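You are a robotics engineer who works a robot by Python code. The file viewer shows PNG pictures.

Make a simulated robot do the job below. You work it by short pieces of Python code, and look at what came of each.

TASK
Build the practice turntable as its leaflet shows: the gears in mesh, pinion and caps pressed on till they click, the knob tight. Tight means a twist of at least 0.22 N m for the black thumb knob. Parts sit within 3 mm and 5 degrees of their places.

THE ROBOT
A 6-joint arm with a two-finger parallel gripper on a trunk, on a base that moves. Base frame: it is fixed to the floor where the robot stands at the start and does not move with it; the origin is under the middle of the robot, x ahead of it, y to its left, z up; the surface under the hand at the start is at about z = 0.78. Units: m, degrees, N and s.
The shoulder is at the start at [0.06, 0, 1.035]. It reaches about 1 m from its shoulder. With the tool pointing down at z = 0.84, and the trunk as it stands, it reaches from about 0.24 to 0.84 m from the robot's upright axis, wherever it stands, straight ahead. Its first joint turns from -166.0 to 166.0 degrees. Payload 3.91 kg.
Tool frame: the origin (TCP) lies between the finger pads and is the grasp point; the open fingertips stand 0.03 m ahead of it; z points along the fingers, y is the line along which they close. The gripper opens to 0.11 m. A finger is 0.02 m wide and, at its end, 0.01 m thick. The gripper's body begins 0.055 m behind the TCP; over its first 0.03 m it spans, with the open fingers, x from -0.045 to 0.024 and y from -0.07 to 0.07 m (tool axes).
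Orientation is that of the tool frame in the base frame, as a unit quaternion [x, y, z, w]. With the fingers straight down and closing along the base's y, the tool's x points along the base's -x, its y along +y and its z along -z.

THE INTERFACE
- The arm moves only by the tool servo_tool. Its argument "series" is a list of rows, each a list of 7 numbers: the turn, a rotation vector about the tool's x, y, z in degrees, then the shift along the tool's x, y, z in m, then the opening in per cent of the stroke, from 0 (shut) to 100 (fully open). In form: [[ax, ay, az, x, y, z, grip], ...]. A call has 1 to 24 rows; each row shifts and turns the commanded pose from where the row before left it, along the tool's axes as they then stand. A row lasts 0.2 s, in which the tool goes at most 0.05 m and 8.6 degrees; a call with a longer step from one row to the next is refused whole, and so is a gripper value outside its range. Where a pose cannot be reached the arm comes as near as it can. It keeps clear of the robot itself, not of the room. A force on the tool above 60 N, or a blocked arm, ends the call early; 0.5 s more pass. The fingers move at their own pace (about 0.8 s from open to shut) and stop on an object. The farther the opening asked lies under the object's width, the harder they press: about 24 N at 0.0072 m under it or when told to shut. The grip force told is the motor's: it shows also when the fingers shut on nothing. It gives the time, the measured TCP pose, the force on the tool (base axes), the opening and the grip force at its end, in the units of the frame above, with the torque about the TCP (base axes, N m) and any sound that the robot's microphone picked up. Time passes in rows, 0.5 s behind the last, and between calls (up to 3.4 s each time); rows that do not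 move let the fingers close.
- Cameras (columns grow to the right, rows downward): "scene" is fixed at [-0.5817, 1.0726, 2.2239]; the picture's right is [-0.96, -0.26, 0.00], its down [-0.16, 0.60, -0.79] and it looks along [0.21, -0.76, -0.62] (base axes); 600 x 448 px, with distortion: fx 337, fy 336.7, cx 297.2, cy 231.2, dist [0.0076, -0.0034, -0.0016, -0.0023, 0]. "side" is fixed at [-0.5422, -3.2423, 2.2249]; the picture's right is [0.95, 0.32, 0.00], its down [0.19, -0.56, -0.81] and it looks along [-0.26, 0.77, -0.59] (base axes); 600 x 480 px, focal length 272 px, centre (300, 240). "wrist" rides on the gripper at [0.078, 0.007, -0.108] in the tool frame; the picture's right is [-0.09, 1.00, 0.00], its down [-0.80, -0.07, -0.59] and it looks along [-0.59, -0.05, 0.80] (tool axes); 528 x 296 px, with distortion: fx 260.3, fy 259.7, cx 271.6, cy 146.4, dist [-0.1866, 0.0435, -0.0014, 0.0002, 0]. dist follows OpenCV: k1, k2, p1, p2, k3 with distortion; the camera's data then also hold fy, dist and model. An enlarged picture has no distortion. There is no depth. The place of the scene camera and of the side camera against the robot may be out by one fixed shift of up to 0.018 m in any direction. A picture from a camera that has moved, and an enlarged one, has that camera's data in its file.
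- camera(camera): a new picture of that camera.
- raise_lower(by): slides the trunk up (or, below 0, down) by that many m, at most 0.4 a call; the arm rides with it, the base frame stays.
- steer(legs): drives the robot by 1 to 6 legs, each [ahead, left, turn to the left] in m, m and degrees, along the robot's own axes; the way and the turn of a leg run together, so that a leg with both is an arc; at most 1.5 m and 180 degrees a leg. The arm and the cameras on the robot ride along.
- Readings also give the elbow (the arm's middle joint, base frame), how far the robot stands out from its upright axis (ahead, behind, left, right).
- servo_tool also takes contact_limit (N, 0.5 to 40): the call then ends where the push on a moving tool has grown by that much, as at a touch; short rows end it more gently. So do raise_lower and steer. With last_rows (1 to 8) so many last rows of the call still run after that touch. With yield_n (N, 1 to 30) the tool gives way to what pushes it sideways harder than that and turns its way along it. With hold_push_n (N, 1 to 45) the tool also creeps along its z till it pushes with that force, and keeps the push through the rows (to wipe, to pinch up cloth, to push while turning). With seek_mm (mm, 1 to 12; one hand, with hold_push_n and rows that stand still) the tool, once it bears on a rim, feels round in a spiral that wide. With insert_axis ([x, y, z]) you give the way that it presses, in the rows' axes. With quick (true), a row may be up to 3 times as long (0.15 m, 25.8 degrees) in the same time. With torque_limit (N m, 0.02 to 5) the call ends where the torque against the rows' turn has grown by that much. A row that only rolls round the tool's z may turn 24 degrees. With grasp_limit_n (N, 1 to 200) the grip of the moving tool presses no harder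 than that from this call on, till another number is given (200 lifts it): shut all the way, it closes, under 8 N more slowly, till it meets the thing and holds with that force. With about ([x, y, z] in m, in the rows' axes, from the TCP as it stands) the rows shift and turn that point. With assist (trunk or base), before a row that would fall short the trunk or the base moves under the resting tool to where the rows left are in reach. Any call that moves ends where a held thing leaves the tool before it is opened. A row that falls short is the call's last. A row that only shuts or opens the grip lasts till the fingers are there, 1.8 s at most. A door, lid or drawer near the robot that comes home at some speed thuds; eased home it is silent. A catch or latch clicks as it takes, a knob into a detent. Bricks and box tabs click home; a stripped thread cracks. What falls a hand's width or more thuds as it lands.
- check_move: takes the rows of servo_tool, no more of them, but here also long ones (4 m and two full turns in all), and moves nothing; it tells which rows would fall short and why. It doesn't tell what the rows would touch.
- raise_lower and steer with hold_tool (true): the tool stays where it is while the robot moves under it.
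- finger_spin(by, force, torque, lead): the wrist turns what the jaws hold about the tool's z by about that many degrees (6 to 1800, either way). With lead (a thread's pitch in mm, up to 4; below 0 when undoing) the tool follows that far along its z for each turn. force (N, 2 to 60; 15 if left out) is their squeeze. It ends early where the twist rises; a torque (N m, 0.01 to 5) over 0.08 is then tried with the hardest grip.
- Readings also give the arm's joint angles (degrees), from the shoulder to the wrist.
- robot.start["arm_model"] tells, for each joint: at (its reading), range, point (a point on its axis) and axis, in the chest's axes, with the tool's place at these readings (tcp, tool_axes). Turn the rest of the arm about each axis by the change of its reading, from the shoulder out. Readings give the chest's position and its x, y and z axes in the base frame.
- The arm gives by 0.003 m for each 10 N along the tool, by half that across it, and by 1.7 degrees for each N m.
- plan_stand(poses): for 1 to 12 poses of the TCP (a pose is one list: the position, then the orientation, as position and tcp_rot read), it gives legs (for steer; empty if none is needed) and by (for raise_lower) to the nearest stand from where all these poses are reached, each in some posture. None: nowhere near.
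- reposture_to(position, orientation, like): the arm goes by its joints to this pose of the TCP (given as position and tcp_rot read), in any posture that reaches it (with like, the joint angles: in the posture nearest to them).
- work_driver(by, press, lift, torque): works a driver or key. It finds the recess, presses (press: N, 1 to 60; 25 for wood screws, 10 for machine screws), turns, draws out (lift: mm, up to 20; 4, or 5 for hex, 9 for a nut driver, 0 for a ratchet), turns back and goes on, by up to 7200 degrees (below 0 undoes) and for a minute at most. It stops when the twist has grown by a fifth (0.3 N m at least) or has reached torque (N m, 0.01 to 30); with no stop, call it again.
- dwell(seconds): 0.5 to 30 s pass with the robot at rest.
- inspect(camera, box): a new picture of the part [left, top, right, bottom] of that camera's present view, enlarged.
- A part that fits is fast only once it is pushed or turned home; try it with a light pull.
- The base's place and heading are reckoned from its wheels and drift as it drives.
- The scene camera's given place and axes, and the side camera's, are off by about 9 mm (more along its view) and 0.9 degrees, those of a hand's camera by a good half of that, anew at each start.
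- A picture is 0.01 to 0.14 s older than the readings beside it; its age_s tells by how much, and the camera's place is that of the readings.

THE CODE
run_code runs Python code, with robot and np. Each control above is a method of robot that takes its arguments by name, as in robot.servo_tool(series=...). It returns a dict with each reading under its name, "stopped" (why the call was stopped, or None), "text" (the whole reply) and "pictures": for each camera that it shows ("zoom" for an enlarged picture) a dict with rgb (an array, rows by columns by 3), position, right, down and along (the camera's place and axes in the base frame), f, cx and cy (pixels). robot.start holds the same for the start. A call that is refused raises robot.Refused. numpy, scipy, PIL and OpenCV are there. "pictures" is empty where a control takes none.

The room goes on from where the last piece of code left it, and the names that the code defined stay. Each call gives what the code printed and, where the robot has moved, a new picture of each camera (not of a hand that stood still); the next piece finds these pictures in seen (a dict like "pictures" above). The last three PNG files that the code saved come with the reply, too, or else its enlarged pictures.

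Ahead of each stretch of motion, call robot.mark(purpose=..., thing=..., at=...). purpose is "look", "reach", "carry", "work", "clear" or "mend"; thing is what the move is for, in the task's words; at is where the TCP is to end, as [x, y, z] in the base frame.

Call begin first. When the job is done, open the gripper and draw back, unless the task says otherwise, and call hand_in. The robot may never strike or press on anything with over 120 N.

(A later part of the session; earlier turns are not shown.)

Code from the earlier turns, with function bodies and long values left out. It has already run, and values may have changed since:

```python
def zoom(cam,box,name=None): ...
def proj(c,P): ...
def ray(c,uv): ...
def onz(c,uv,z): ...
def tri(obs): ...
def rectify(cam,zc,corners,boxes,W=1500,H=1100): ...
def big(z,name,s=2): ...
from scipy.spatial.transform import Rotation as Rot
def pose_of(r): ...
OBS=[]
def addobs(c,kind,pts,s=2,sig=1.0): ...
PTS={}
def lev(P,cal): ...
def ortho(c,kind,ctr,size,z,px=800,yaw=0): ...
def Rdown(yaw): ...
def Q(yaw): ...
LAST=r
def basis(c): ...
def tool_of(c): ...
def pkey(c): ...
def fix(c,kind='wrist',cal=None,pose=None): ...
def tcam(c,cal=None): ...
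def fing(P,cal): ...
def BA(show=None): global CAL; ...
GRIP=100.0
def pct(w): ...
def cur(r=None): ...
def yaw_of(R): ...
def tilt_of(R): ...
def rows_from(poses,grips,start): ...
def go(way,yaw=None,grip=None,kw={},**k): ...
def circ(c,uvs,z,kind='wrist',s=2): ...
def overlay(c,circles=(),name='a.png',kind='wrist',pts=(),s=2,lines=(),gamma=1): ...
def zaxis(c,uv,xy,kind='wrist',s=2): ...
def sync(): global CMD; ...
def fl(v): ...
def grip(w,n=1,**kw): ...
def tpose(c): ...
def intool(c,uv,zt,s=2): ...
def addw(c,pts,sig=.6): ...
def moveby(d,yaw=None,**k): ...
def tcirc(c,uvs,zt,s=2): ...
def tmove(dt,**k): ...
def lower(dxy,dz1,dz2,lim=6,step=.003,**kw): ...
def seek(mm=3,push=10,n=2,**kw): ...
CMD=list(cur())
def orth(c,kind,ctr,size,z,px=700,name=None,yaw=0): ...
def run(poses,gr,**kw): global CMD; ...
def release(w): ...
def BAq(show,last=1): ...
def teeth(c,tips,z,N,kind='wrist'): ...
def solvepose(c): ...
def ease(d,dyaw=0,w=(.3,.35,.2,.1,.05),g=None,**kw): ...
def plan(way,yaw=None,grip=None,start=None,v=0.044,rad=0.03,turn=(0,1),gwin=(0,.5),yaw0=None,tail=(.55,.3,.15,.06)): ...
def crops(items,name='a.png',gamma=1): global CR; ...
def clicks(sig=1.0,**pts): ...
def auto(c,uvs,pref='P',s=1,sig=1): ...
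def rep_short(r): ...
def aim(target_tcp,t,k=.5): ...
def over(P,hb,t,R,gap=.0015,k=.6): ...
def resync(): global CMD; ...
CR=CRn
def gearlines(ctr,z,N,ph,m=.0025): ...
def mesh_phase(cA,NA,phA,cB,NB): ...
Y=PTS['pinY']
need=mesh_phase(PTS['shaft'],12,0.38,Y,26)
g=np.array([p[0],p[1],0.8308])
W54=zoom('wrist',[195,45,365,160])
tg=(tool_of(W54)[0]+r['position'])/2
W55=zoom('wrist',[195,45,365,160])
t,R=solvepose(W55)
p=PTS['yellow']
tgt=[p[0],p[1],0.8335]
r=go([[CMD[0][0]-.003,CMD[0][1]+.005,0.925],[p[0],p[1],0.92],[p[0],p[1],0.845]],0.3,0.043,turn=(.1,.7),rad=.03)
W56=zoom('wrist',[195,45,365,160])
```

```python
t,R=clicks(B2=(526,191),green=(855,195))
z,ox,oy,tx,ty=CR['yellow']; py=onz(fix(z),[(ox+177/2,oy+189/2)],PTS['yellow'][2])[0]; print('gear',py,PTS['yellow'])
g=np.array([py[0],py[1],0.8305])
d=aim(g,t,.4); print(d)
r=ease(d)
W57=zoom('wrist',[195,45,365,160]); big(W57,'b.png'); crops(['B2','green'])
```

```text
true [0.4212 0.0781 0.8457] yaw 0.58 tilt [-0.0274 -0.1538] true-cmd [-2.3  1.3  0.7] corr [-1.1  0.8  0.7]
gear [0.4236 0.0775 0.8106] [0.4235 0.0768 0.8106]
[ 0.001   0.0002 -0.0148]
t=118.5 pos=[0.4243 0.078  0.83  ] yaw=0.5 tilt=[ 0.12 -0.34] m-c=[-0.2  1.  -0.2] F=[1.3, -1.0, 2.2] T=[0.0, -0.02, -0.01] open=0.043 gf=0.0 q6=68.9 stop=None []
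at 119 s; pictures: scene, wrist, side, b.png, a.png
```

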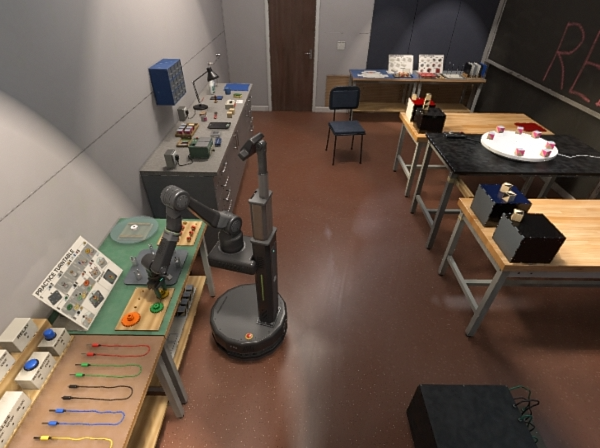

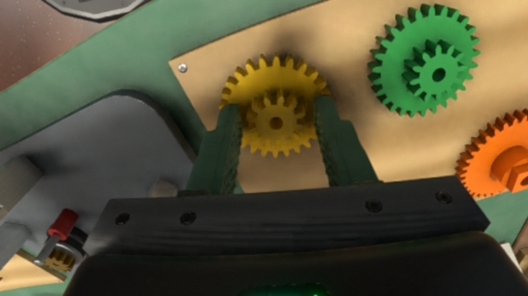

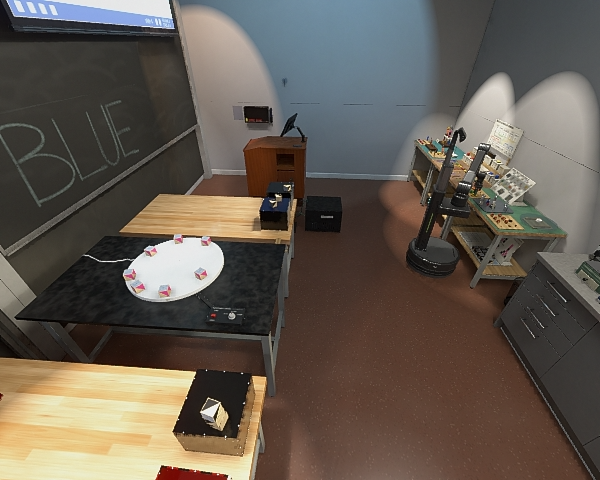

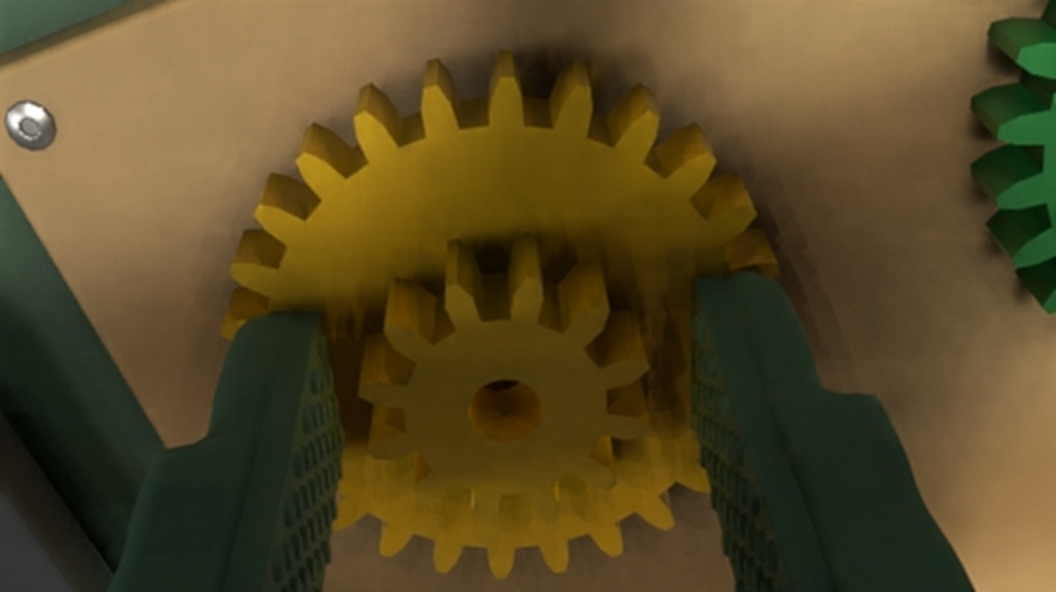

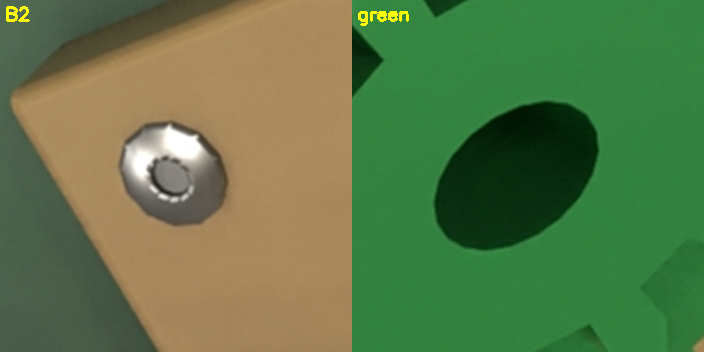

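```python
t,R=clicks(B2=(172,175),green=(516,175))
print(intool(W57,[(505,410)],t[2]-0.8106))
r=ease([0,-0.0003,0.0015],w=(.6,.4))
def close_gently(w,to=0.0):
    ws=[w+0.003,w-0.0005,w-0.004,to,to]
    return run([(CMD[0],CMD[1])]*len(ws),[pct(x) for x in ws])
r=close_gently(0.0338,0.02)
W58=zoom('wrist',[195,45,365,160]); big(W58,'a.png')
```

```text
true [0.4233 0.0785 0.831 ] yaw 0.55 tilt [ 0.0777 -0.131 ] true-cmd [-1.2  1.5  0.7] corr [-0.1  0.4  0.5]
[[-0.0001 -0.0009  0.0204]]
t=119.2 pos=[0.4223 0.0772 0.832 ] yaw=0.5 tilt=[ 0.12 -0.34] m-c=[-2.2  0.5  0.3] F=[1.5, 0.2, -1.4] T=[0.01, -0.01, 0.01] open=0.0433 gf=0.0 q6=68.9 stop=None []
t=120.9 pos=[0.4234 0.0772 0.8308] yaw=0.5 tilt=[-0.12  0.23] m-c=[-1.1  0.5 -0.9] F=[0.3, 0.2, 2.0] T=[0.11, 0.0, 0.03] open=0.0321 gf=23.2 q6=68.3 stop=None ['mean force: [0.09, 0.0, 0.63]']
at 121 s; pictures: scene, wrist, side, a.png
```

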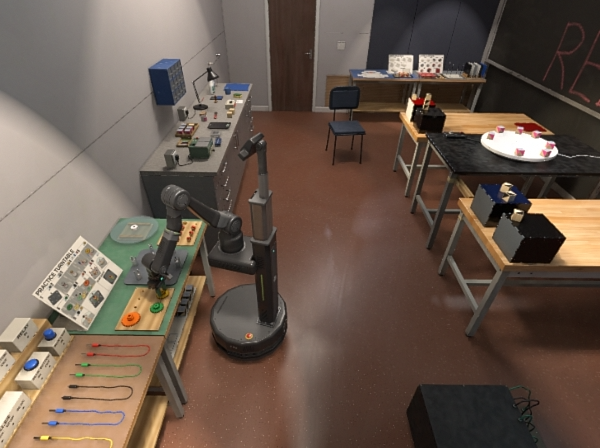

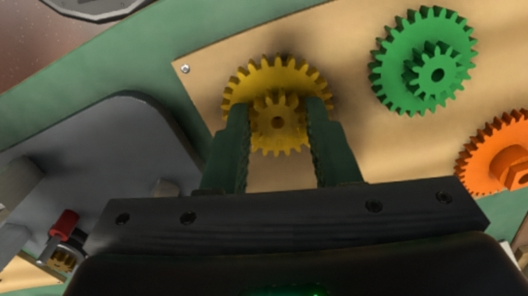

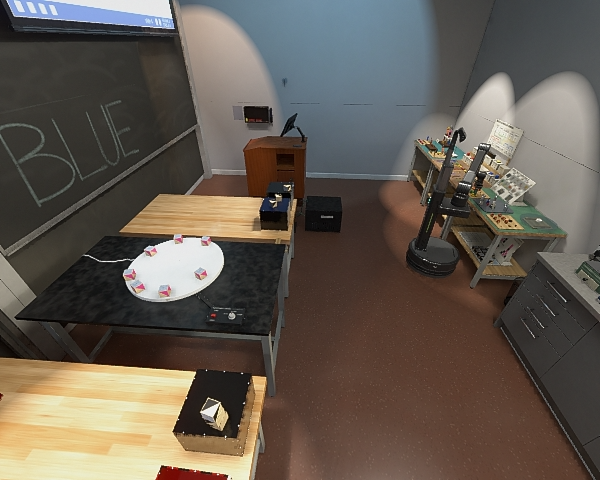

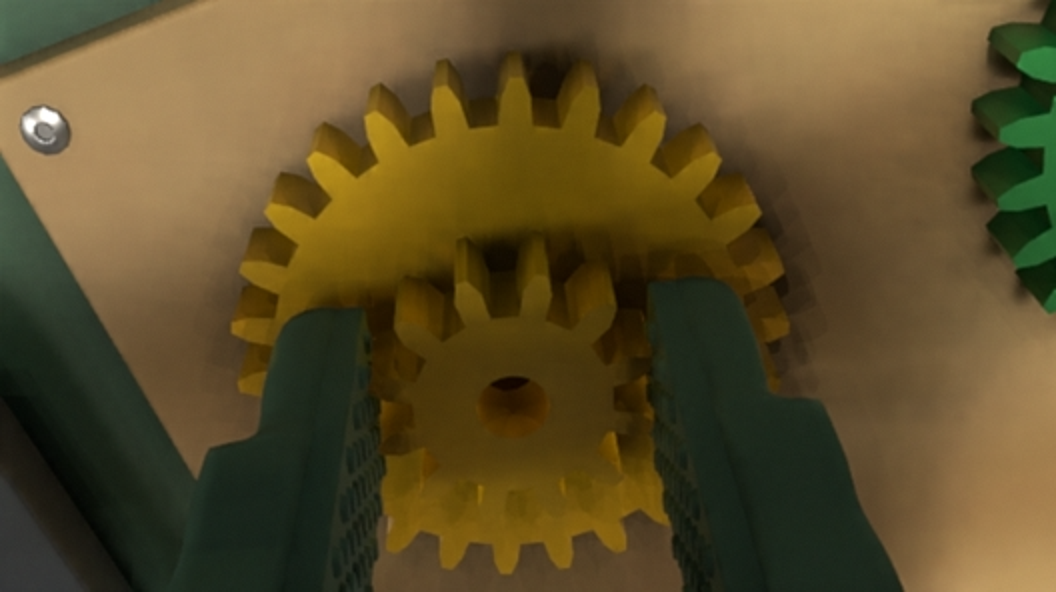

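```python
def liftoff(h=0.018,lim=10):
    zs=[z for z in (.001,.003,.006,.010,.014,.018,.022) if z<=h+1e-9]
    p=CMD[0].copy()
    return run([(p+[0,0,z],CMD[1]) for z in zs],[GRIP]*len(zs),contact_limit=lim)
robot.mark(purpose='carry',thing='yellow gear',at=[float(Y[0]),float(Y[1]),0.862])
r=liftoff()
W59=zoom('wrist',[195,45,365,160]); big(W59,'a.png',1)
```

```text
t=122.5 pos=[0.4244 0.0771 0.8483] yaw=0.5 tilt=[-0.12  0.11] m-c=[-0.1  0.4 -1.4] F=[0.3, -0.4, -1.3] T=[0.02, 0.02, 0.02] open=0.0321 gf=23.6 q6=68.3 stop=None []
at 122 s; pictures: scene, wrist, side, a.png
```

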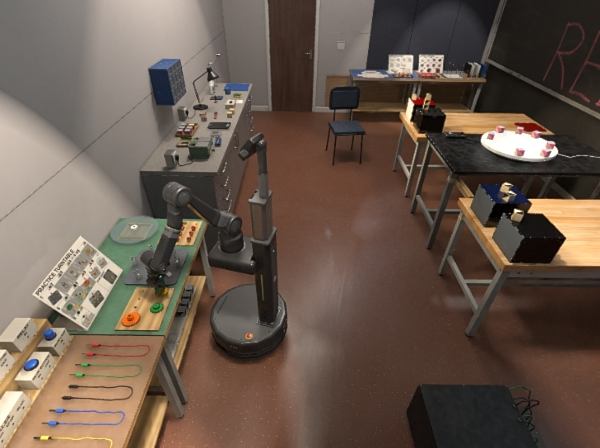

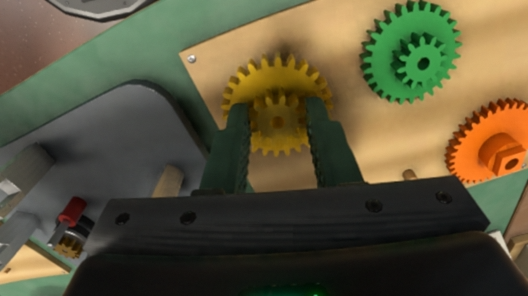

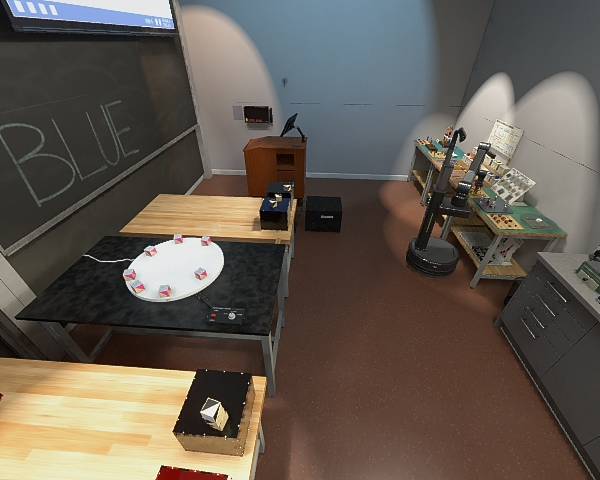

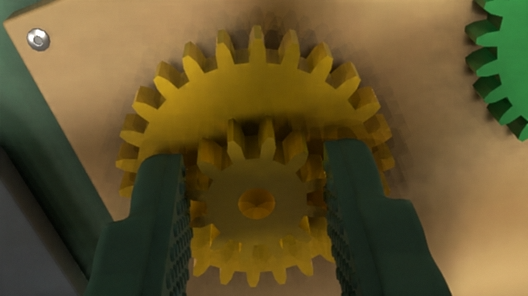

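```python
tgt=[Y[0],Y[1],Y[2]+0.0435+0.016]
r=go([[*CMD[0][:2],0.935],[Y[0]-.002,Y[1]+.006,0.94],tgt],7,rad=.03,turn=(.3,.8))
assert r['opening']>0.03
W60=zoom('wrist',[195,45,365,160]); big(W60,'b.png'); crops(['pinG','P195b','P195d','P255c'])
```

```text
t=125.1 pos=[ 0.5213 -0.1393  0.9051] yaw=7.1 tilt=[ 0.12 -0.11] m-c=[-0.7 -0.7 -2. ] F=[-0.3, 0.0, -0.9] T=[0.02, 0.02, -0.01] open=0.0321 gf=23.7 q6=34.5 stop=None []
at 125 s; pictures: scene, wrist, side, b.png, a.png
```

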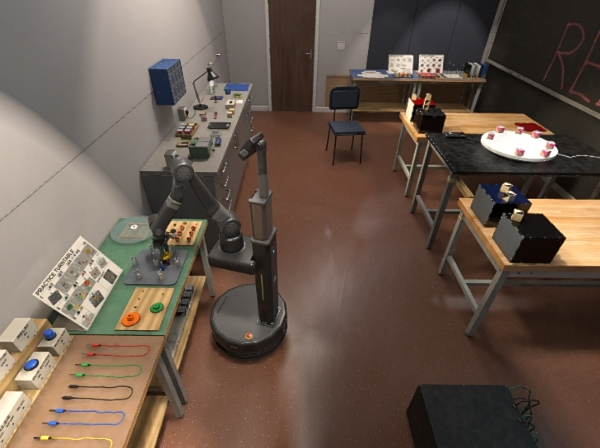

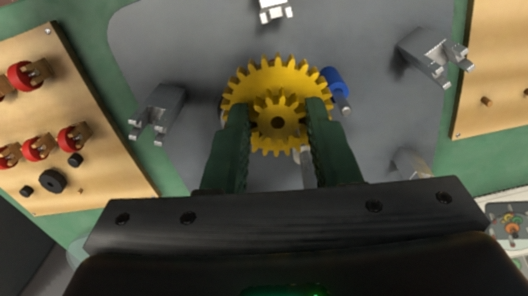

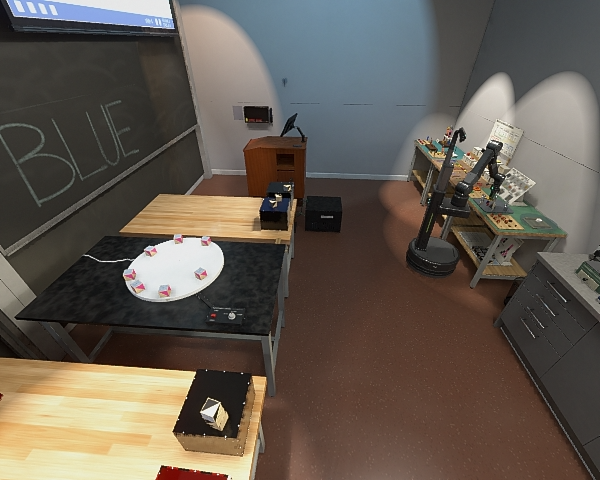

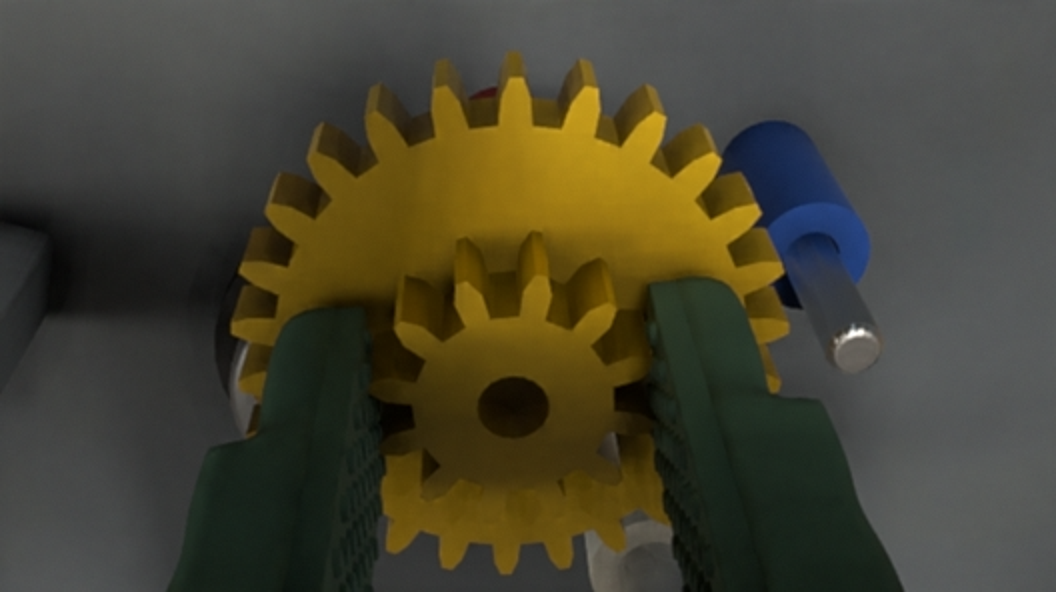

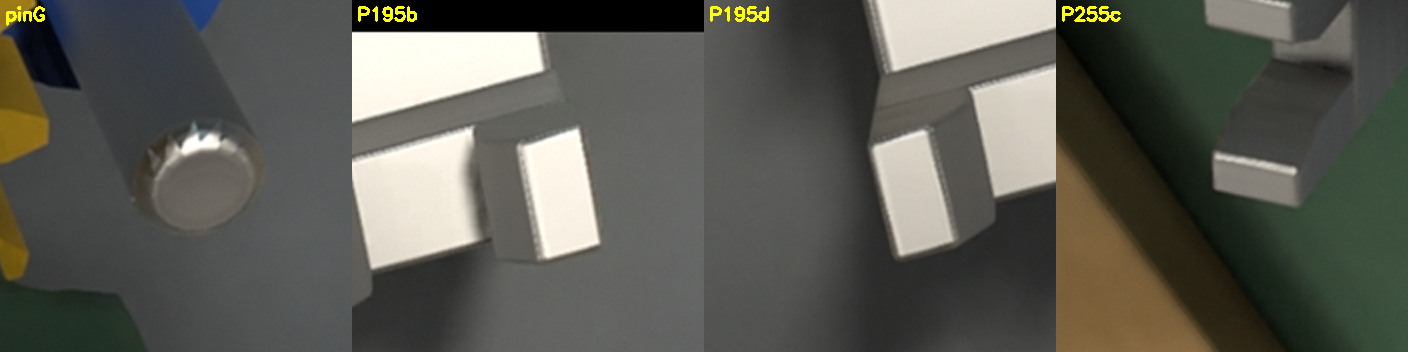

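```python
t,R=clicks(pinG=(201,189),P195b=(560,193),P195d=(913,193),P255c=(1256,182))
yt=[(515,78),(590,87),(661,114),(718,156),(760,212),(783,271),(789,330),(438,88),(369,113),(310,154),(266,209),(239,270),(231,331),(239,392),(393,553),(448,570),(506,575),(563,568),(619,551)]
ztop=0.0215
h=intool(W60,[(513,406)],ztop)[0]; print('hole',h)
for zt in (.033,.034,.035): print(zt,tcirc(W60,yt,zt)[:2])
print(teeth(W60,yt,t[2]-0.034,26),'need',need)
```

```text
true [ 0.5204 -0.1389  0.9058] yaw 7.2 tilt [ 0.029 -0.037] true-cmd [-1.6 -0.2 -1.3] corr [-0.7 -1.5  0. ]
hole [-0.0003  0.      0.0215]
0.033 (array([-0.28, -0.09]), np.float64(34.43))
0.034 (array([-0.83, -0.1 ]), np.float64(34.67))
0.035 (array([-1.39, -0.12]), np.float64(34.92))
(array([ 0.5213, -0.1389]), np.float64(0.03467900762790628), np.float64(1.8216061641681376), np.float64(0.9717258758318786)) need 1.1957269832116708
at 125 s; pictures: none, as the robot has not moved
```

```python
def descend(d,dyaw,depths,lim=5):
    Rn=Rot.from_euler('z',dyaw,degrees=True).as_matrix()@CMD[1]; p1=CMD[0]+d
    n=max(2,int(np.ceil(np.linalg.norm(d)/.005)))
    poses=[(CMD[0]+np.array([*(d[:2]*min(1,2*k)),d[2]*k]),Rn) for k in np.arange(1,n+1)/n]+[(p1-[0,0,z],Rn) for z in depths]
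    return run(poses,[GRIP]*len(poses),contact_limit=lim)
hb=np.array([-0.0004,0,0.0437])
d=over(Y,hb,t,R); print(d*1e3)
r=descend(d,-0.6,[.002,.004,.006,.010,.015,.020,.022,.024,.027,.029,.031,.033])
big(zoom('scene',[135,245,185,285]),'a.png',1)
```

```text
[  0.5429   0.1154 -12.9778]
t=126.9 pos=[ 0.5214 -0.1379  0.8909] yaw=6.5 tilt=[ 0.01 -0.23] m-c=[-1.2  0.6  0. ] F=[0.3, -2.5, 0.7] T=[-0.04, -0.04, 0.0] open=0.0321 gf=23.8 q6=35.3 stop=stopped in row 6: the force on the tool changed by as much as was asked; the commanded pose now lies on the row's line, as far along as the tool got []
at 127 s; pictures: scene, wrist, side, a.png
```

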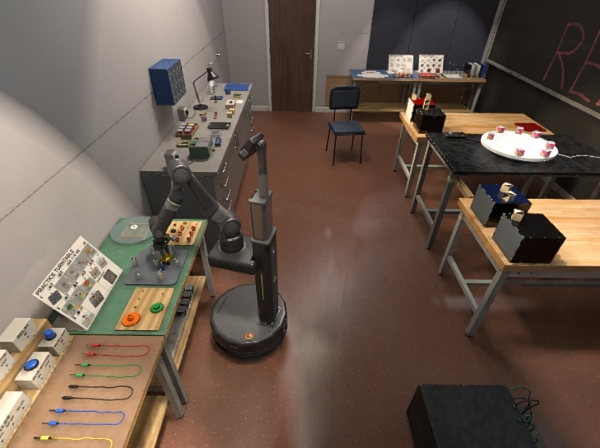

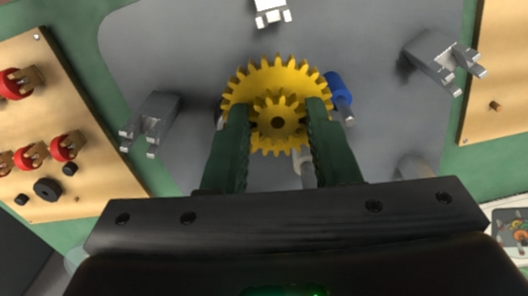

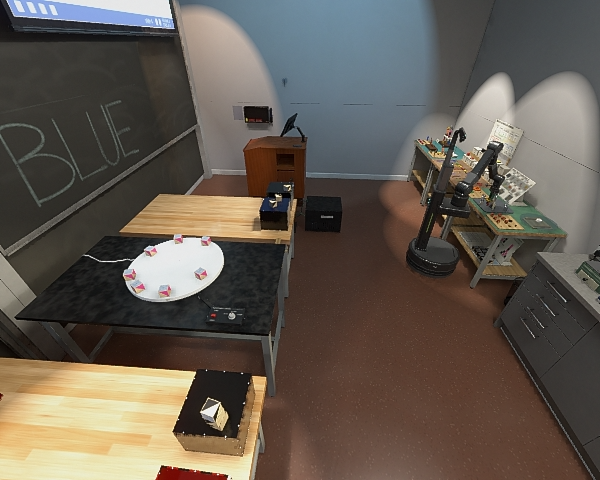

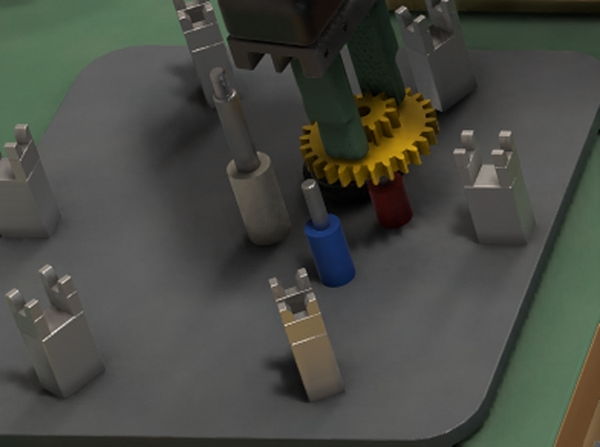

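```python
robot.mark(purpose='work',thing='yellow gear',at=[float(Y[0]),float(Y[1]),0.8625])
r=seek(2,8); resync()
big(zoom('scene',[135,245,185,285]),'a.png',2)
W61=zoom('wrist',[195,45,365,160]); big(W61,'b.png',1)
```

```text
t=134.0 pos=[ 0.522  -0.1399  0.8614] yaw=6.3 tilt=[-0.36  0.32] m-c=[0.  0.  0.6] F=[-3.1, 2.2, 1.9] T=[0.04, 0.04, 0.0] open=0.0321 gf=23.8 q6=33.6 stop=stopped in row 2: it sank and bears again, or is held from two sides; the commanded pose is now the measured one ['mean force: [1.23, -1.57, 4.21]', 'the tool went since the first touch: [0.0007, -0.0008, 0.0]']
at 134 s; pictures: scene, wrist, side, a.png, b.png
```

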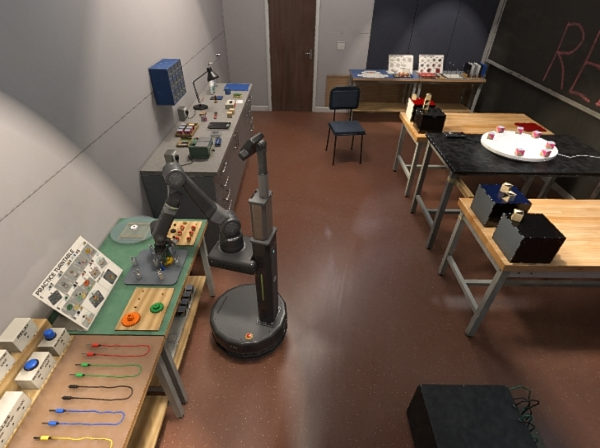

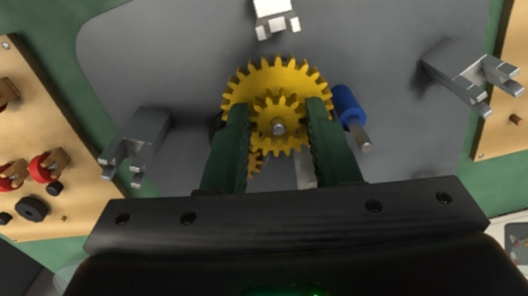

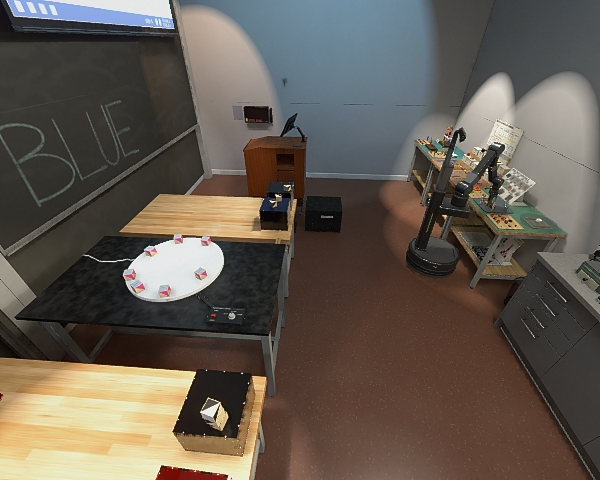

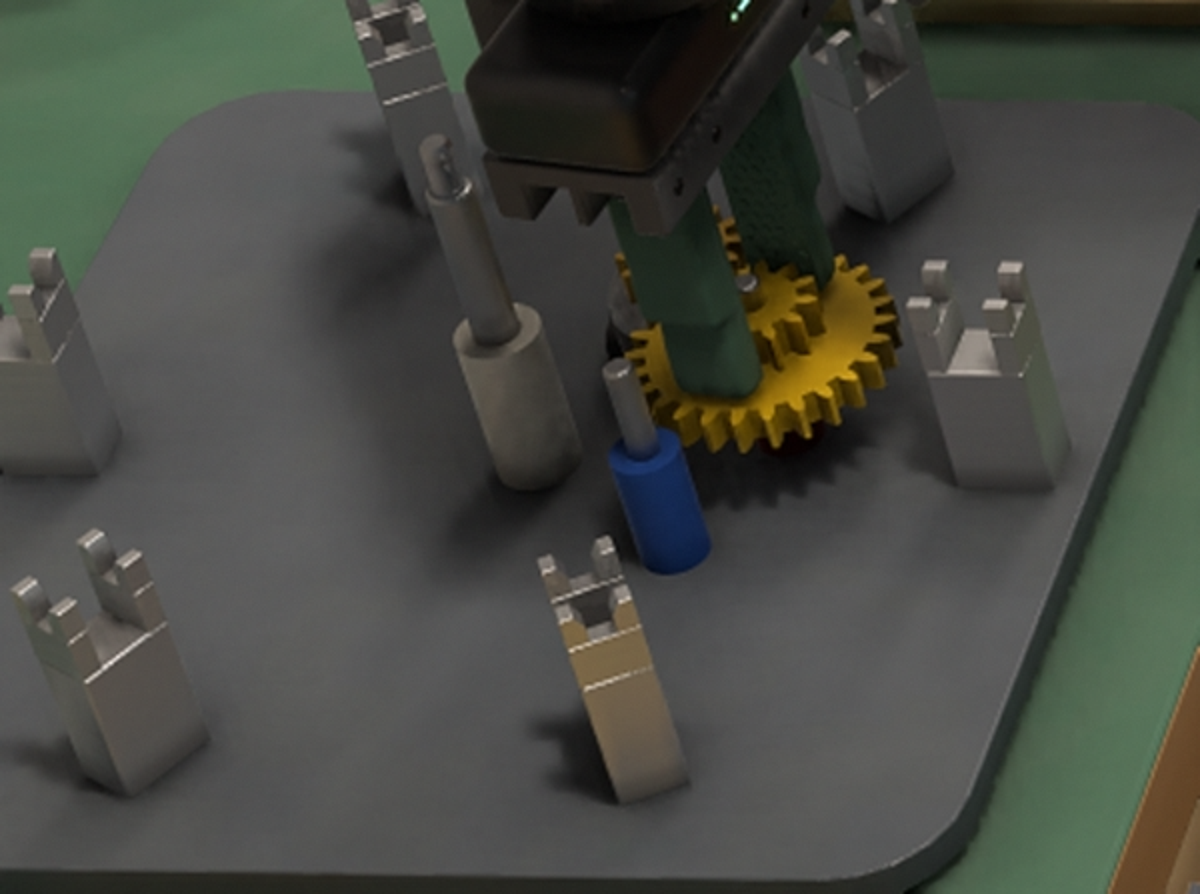

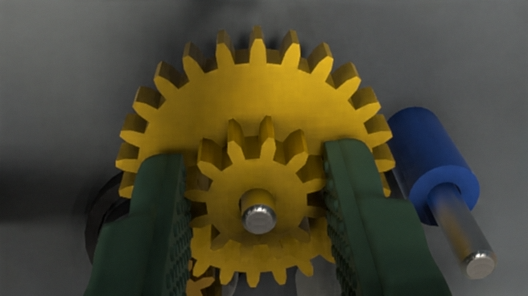

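```python
robot.mark(purpose='clear',thing='yellow gear',at=[0.522,-0.139,0.92])
r=grip(0.043)
W62=zoom('wrist',[195,45,365,160]); big(W62,'c.png'); crops(['pinY','pinG','P195b','P195d'],'d.png'); CRb=CR
p=PTS['green']; tgt=[p[0],p[1],0.848]
robot.mark(purpose='reach',thing='green gear',at=fl(tgt))
r=go([[*CMD[0][:2],0.925],[p[0]+.003,p[1]-.008,0.915],tgt],0.3,turn=(.3,.9),rad=.03)
W63=zoom('wrist',[195,45,365,160]); crops(['green','B2','B4','orange'])
```

```text
t=135.2 pos=[ 0.5239 -0.1399  0.8612] yaw=6.4 tilt=[-0.36  0.21] m-c=[ 2.5 -0.3 -0.5] F=[-0.9, 0.5, -1.1] T=[-0.02, 0.0, -0.01] open=0.0434 gf=0.0 q6=33.9 stop=None ['mean force: [-0.33, 0.07, 0.07]']
t=138.9 pos=[0.399  0.1685 0.848 ] yaw=0.3 tilt=[0. 0.] m-c=[ 0.5 -0.2  0. ] F=[0.1, -0.5, 0.5] T=[-0.01, 0.01, -0.01] open=0.0434 gf=0.0 q6=74.5 stop=None []
B4 out of view
at 139 s; pictures: scene, wrist, side, c.png, d.png, a.png
```

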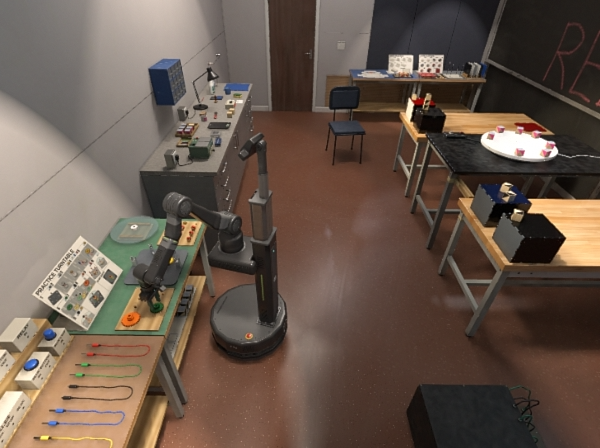

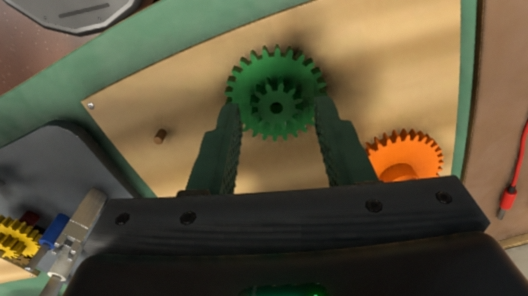

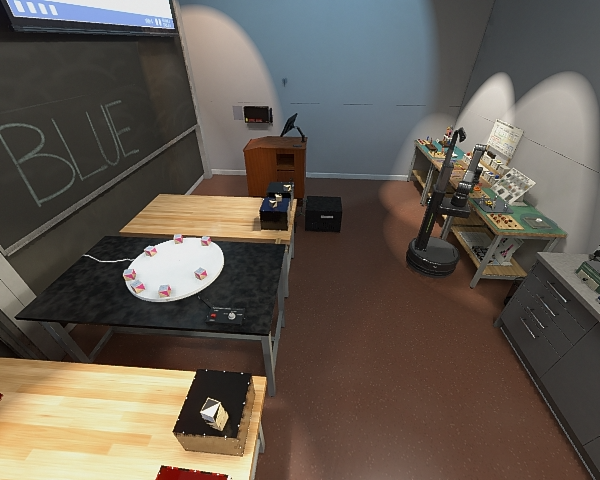

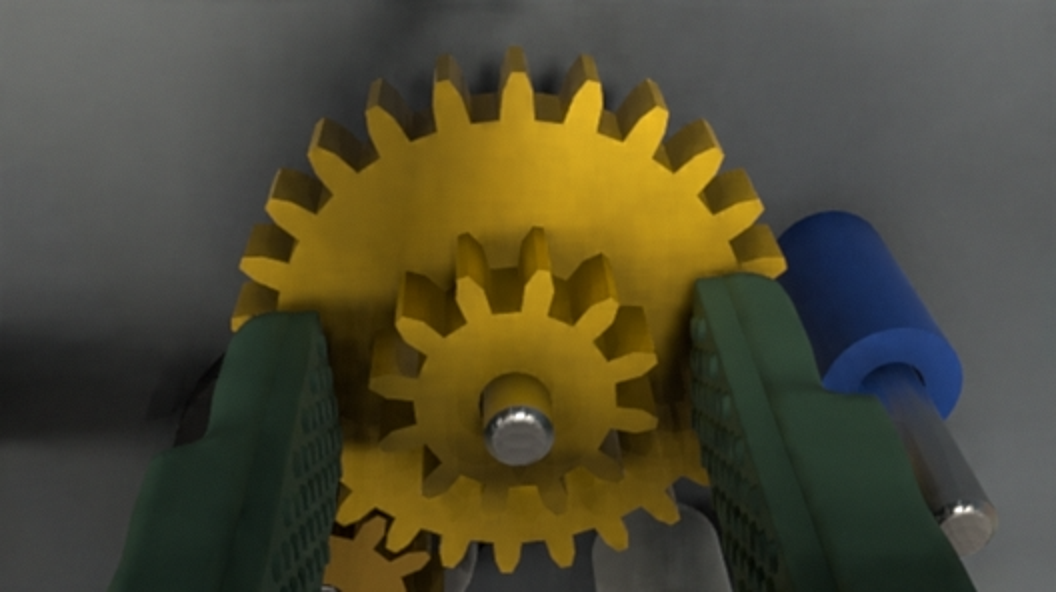

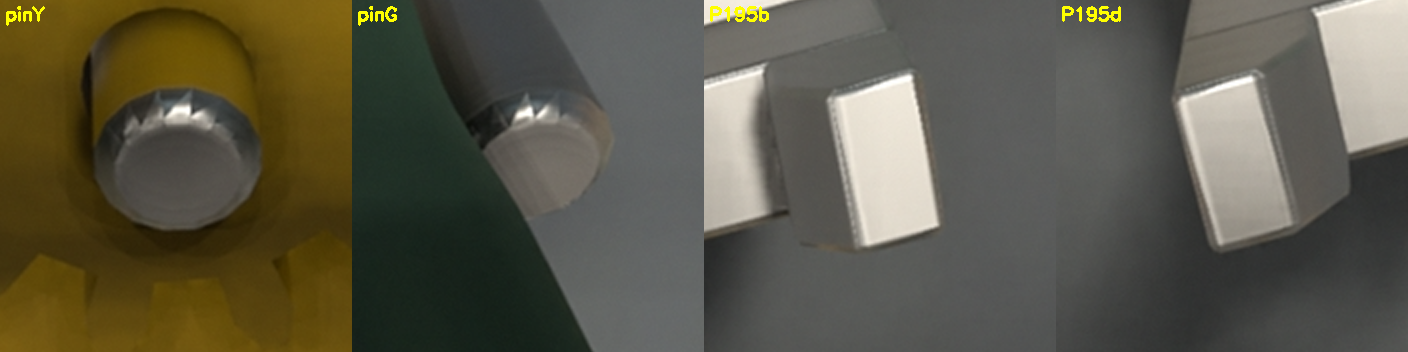

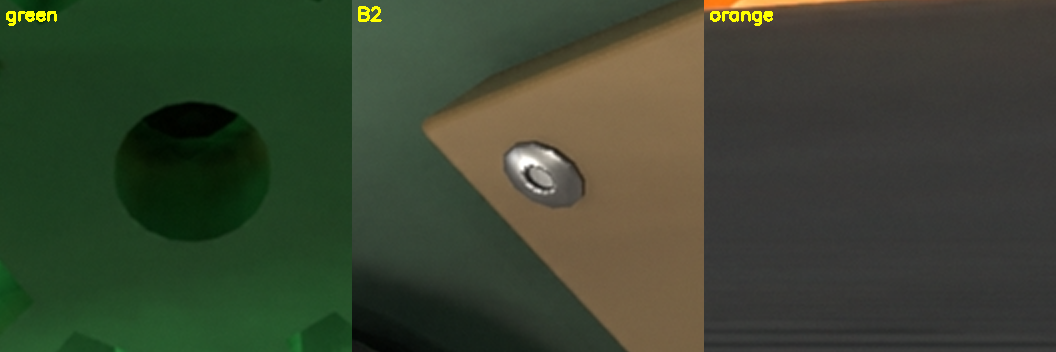

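```python
CRn=CR; CR=CRb
_=clicks(pinY=(179,174),P195b=(886,160),P195d=(1237,161))
CR=CRn
ys=teeth(W62,[(466,277),(542,271),(611,298),(656,358),(657,423),(398,319),(370,382),(378,446),(425,496),(560,514),(617,480)],0.8405,12); print(ys)
print('yellow top z',zaxis(W62,(516,402),Y))
G=PTS['pinG']; needG=mesh_phase(Y,12,ys[2],G,26); print('needG',needG)
t,R=clicks(green=(192,171),B2=(542,175))
p=PTS['green']; g=np.array([p[0],p[1],0.8318])
robot.mark(purpose='reach',thing='green gear',at=fl(g))
r=ease(aim(g,t,.4))
r=close_gently(0.0338,0.02)
assert not r['stopped'] and 0.03<r['opening']<0.035
W64=zoom('wrist',[195,45,365,160]); tg=(tool_of(W64)[0]+r['position'])/2; print(tg)
robot.mark(purpose='carry',thing='green gear',at=[float(G[0]),float(G[1]),0.873])
r=liftoff()
W65=zoom('wrist',[195,45,365,160]); big(W65,'a.png')
```

```text
true [ 0.5221 -0.1393  0.861 ] yaw 6.56 tilt [-0.3001  0.2647] true-cmd [ 123.6 -308.    13. ] corr [ 0.7 -0.1 -0.8]
(array([ 0.5213, -0.139 ]), np.float64(0.016901986270014484), np.float64(21.54687939331477), np.float64(0.9884253441901726))
yellow top z (np.float64(0.8390223645181494), np.float64(0.00011746438260303375))
needG 10.247245316262543
true [0.3982 0.169  0.85  ] yaw 0.48 tilt [0.0065 0.037 ] true-cmd [-0.3  0.3  2. ] corr [ 0.1 -0.8  0.3]
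t=140.1 pos=[0.4004 0.1659 0.8309] yaw=0.3 tilt=[0. 0.] m-c=[ 1.8 -2.7 -0.1] F=[-0.2, -1.0, 0.3] T=[-0.01, -0.01, -0.01] open=0.0434 gf=0.0 q6=74.3 stop=None []
t=141.9 pos=[0.4002 0.1672 0.8301] yaw=0.3 tilt=[ 0.   -0.34] m-c=[ 1.6 -1.4 -0.9] F=[-0.6, 1.3, 2.3] T=[-0.03, 0.0, 0.01] open=0.032 gf=23.4 q6=74.4 stop=None ['mean force: [0.31, 0.49, 0.69]']
[0.3999 0.1677 0.8306]
t=143.6 pos=[0.4014 0.1677 0.8479] yaw=0.3 tilt=[ 0.12 -0.23] m-c=[ 2.8 -0.9 -1.1] F=[0.1, 0.6, 0.2] T=[0.01, 0.03, -0.03] open=0.032 gf=24.2 q6=74.4 stop=None []
at 144 s; pictures: scene, wrist, side, a.png
```

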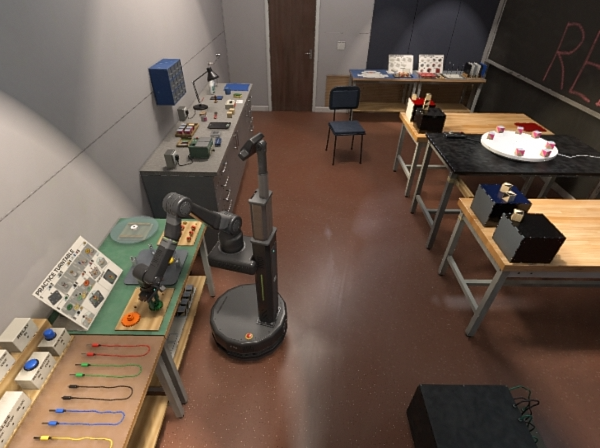

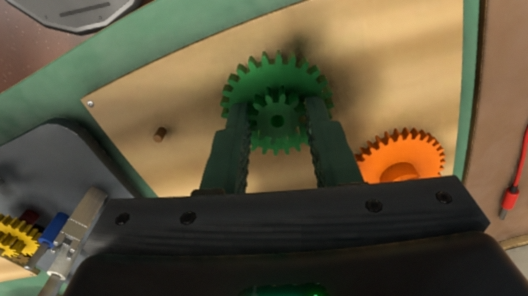

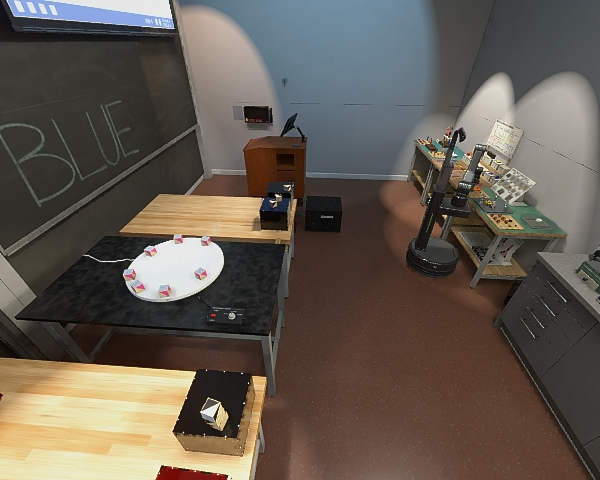

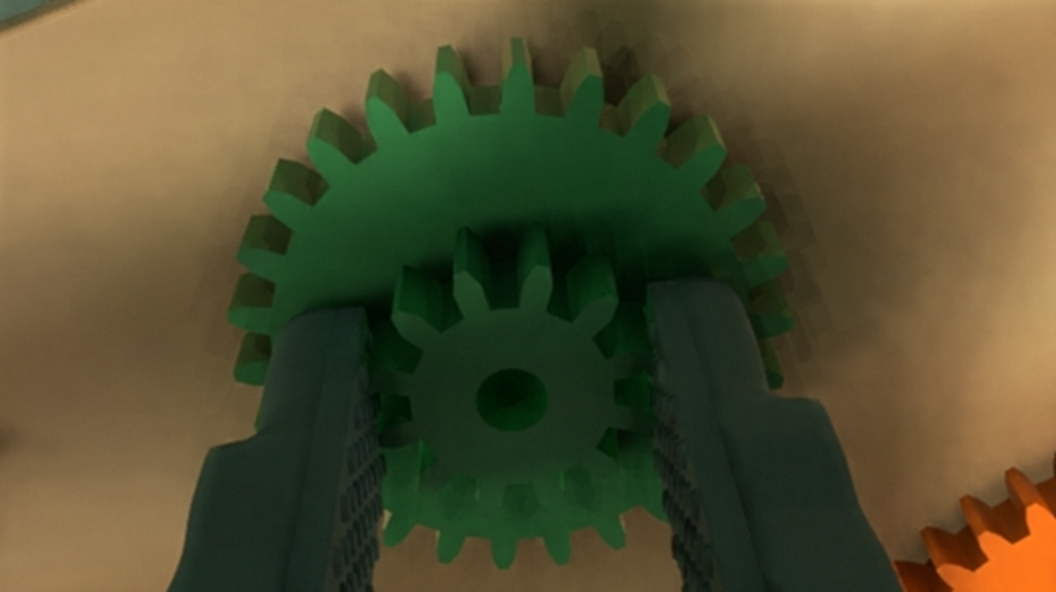

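```python
gt=[(519,63),(594,75),(665,103),(724,148),(764,203),(788,262),(794,322),(440,73),(368,99),(309,143),(263,198),(237,258),(229,318),(236,378),(389,545),(444,564),(503,569),(563,565),(620,547)]
h=intool(W65,[(512,400)],0.0203)[0]; print('hole',h)
for zt in (.032,.033): print(zt,tcirc(W65,gt,zt)[:2])
t,R=tpose(W65); ph=teeth(W65,gt,t[2]-0.0325,26); print(ph,yaw_of(R))
relG=ph[2]-yaw_of(R); yw=(needG-relG+6.92)%13.846-6.92; print('yaw',yw)
hb=np.array([h[0],h[1],0.0425])
tgt=G+[0,0,0.016]-Rdown(yw)@hb
r=go([[*CMD[0][:2],0.94],[tgt[0]-.002,tgt[1]+.006,0.95],tgt],yw,rad=.03,turn=(.3,.8))
assert r['opening']>0.03
W66=zoom('wrist',[170,45,340,160]); big(W66,'b.png'); crops(['pinY','P195b','P135d','shaft'])
```

```text
hole [ 0.0012 -0.      0.0203]
0.032 (array([1.41, 0.16]), np.float64(34.44))
0.033 (array([0.87, 0.14]), np.float64(34.69))
(array([0.3995, 0.168 ]), np.float64(0.03458200351570806), np.float64(8.427786646652269), np.float64(0.9845881877116257)) 0.43867630590674583
yaw 2.25813497551702
t=146.7 pos=[ 0.5299 -0.0901  0.9161] yaw=2.3 tilt=[ 0.   -0.11] m-c=[ 2.4  0.8 -1.2] F=[0.1, 0.0, -1.4] T=[-0.01, 0.0, -0.01] open=0.032 gf=23.4 q6=43.3 stop=None []
at 147 s; pictures: scene, wrist, side, b.png, a.png
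```

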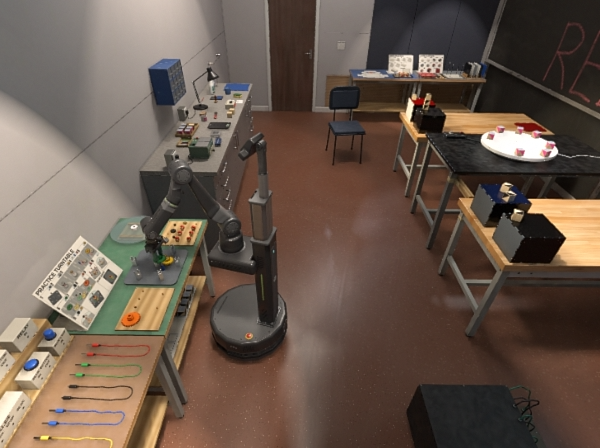

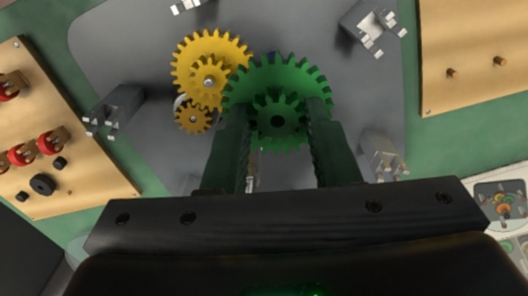

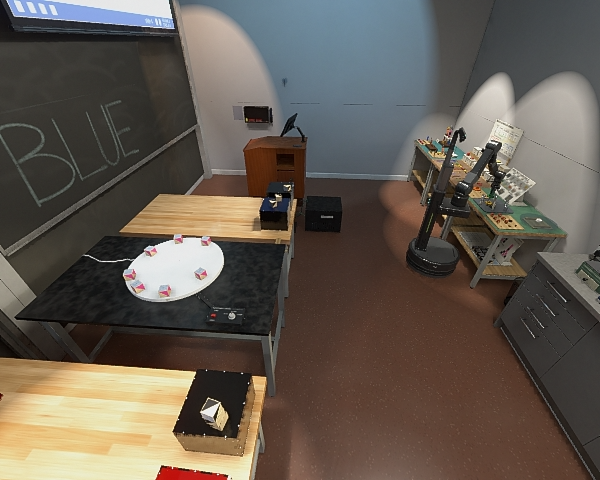

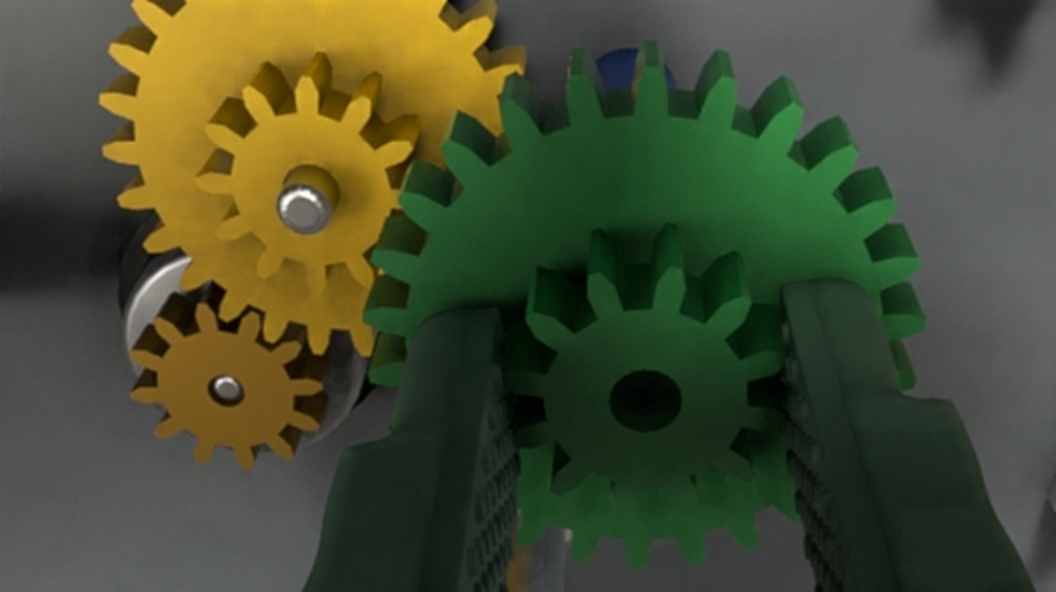

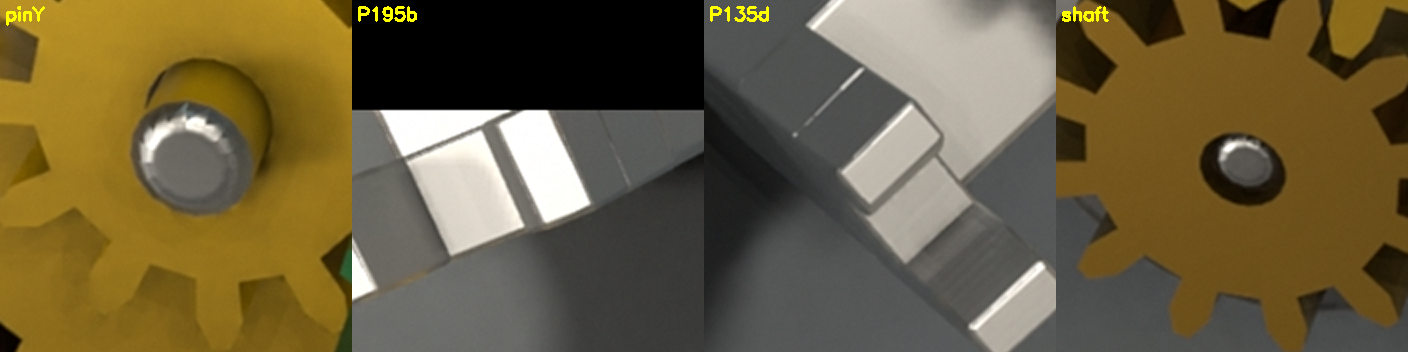

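```python
t,R=clicks(pinY=(187,165),P195b=(545,164),P135d=(891,156),shaft=(1245,162))
ys=teeth(W66,[(305,77),(367,98),(412,145),(247,86),(206,128),(196,180),(217,236),(262,276),(317,297),(369,287)],0.8405,12); print(ys)
needG=mesh_phase(Y,12,ys[2],G,26); dy=(needG-relG-yaw_of(R)+6.92)%13.846-6.92; print(needG,dy)
print('need',(G-(t+R@hb))*1e3)
d=over(G,hb,t,R,k=.7); print(d*1e3)
r=descend(d,dy,[.002,.004,.006,.010,.015,.019,.021,.023,.027,.029,.031,.033])
if r['position'][2]>0.884:
    robot.mark(purpose='work',thing='green gear',at=[float(G[0]),float(G[1]),0.872])
    r=seek(2,8); resync()
big(zoom('scene',[135,245,185,285]),'a.png',1)
W67=zoom('wrist',[170,45,340,160]); big(W67,'b.png')
```

```text
true [ 0.5289 -0.0903  0.9165] yaw 2.25 tilt [-0.03    0.1086] true-cmd [ 1.4  0.5 -0.8] corr [ 0.7 -0.9  1. ]
(array([ 0.5219, -0.1385]), np.float64(0.0170769318313153), np.float64(21.483486114938927), np.float64(0.9899326737899279))
10.27650375243605 0.032811076155145
need [ -1.4046  -0.6108 -15.176 ]
[ -0.9765  -0.4517 -13.676 ]
t=150.5 pos=[ 0.5284 -0.0907  0.8721] yaw=2.3 tilt=[-0.11 -0.12] m-c=[1.9 0.6 0. ] F=[-2.8, -0.6, -0.1] T=[0.0, 0.05, -0.03] open=0.032 gf=23.9 q6=43.2 stop=stopped in row 15: the force on the tool changed by as much as was asked; the commanded pose now lies on the row's line, as far along as the tool got []
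at 150 s; pictures: scene, wrist, side, a.png, b.png
```

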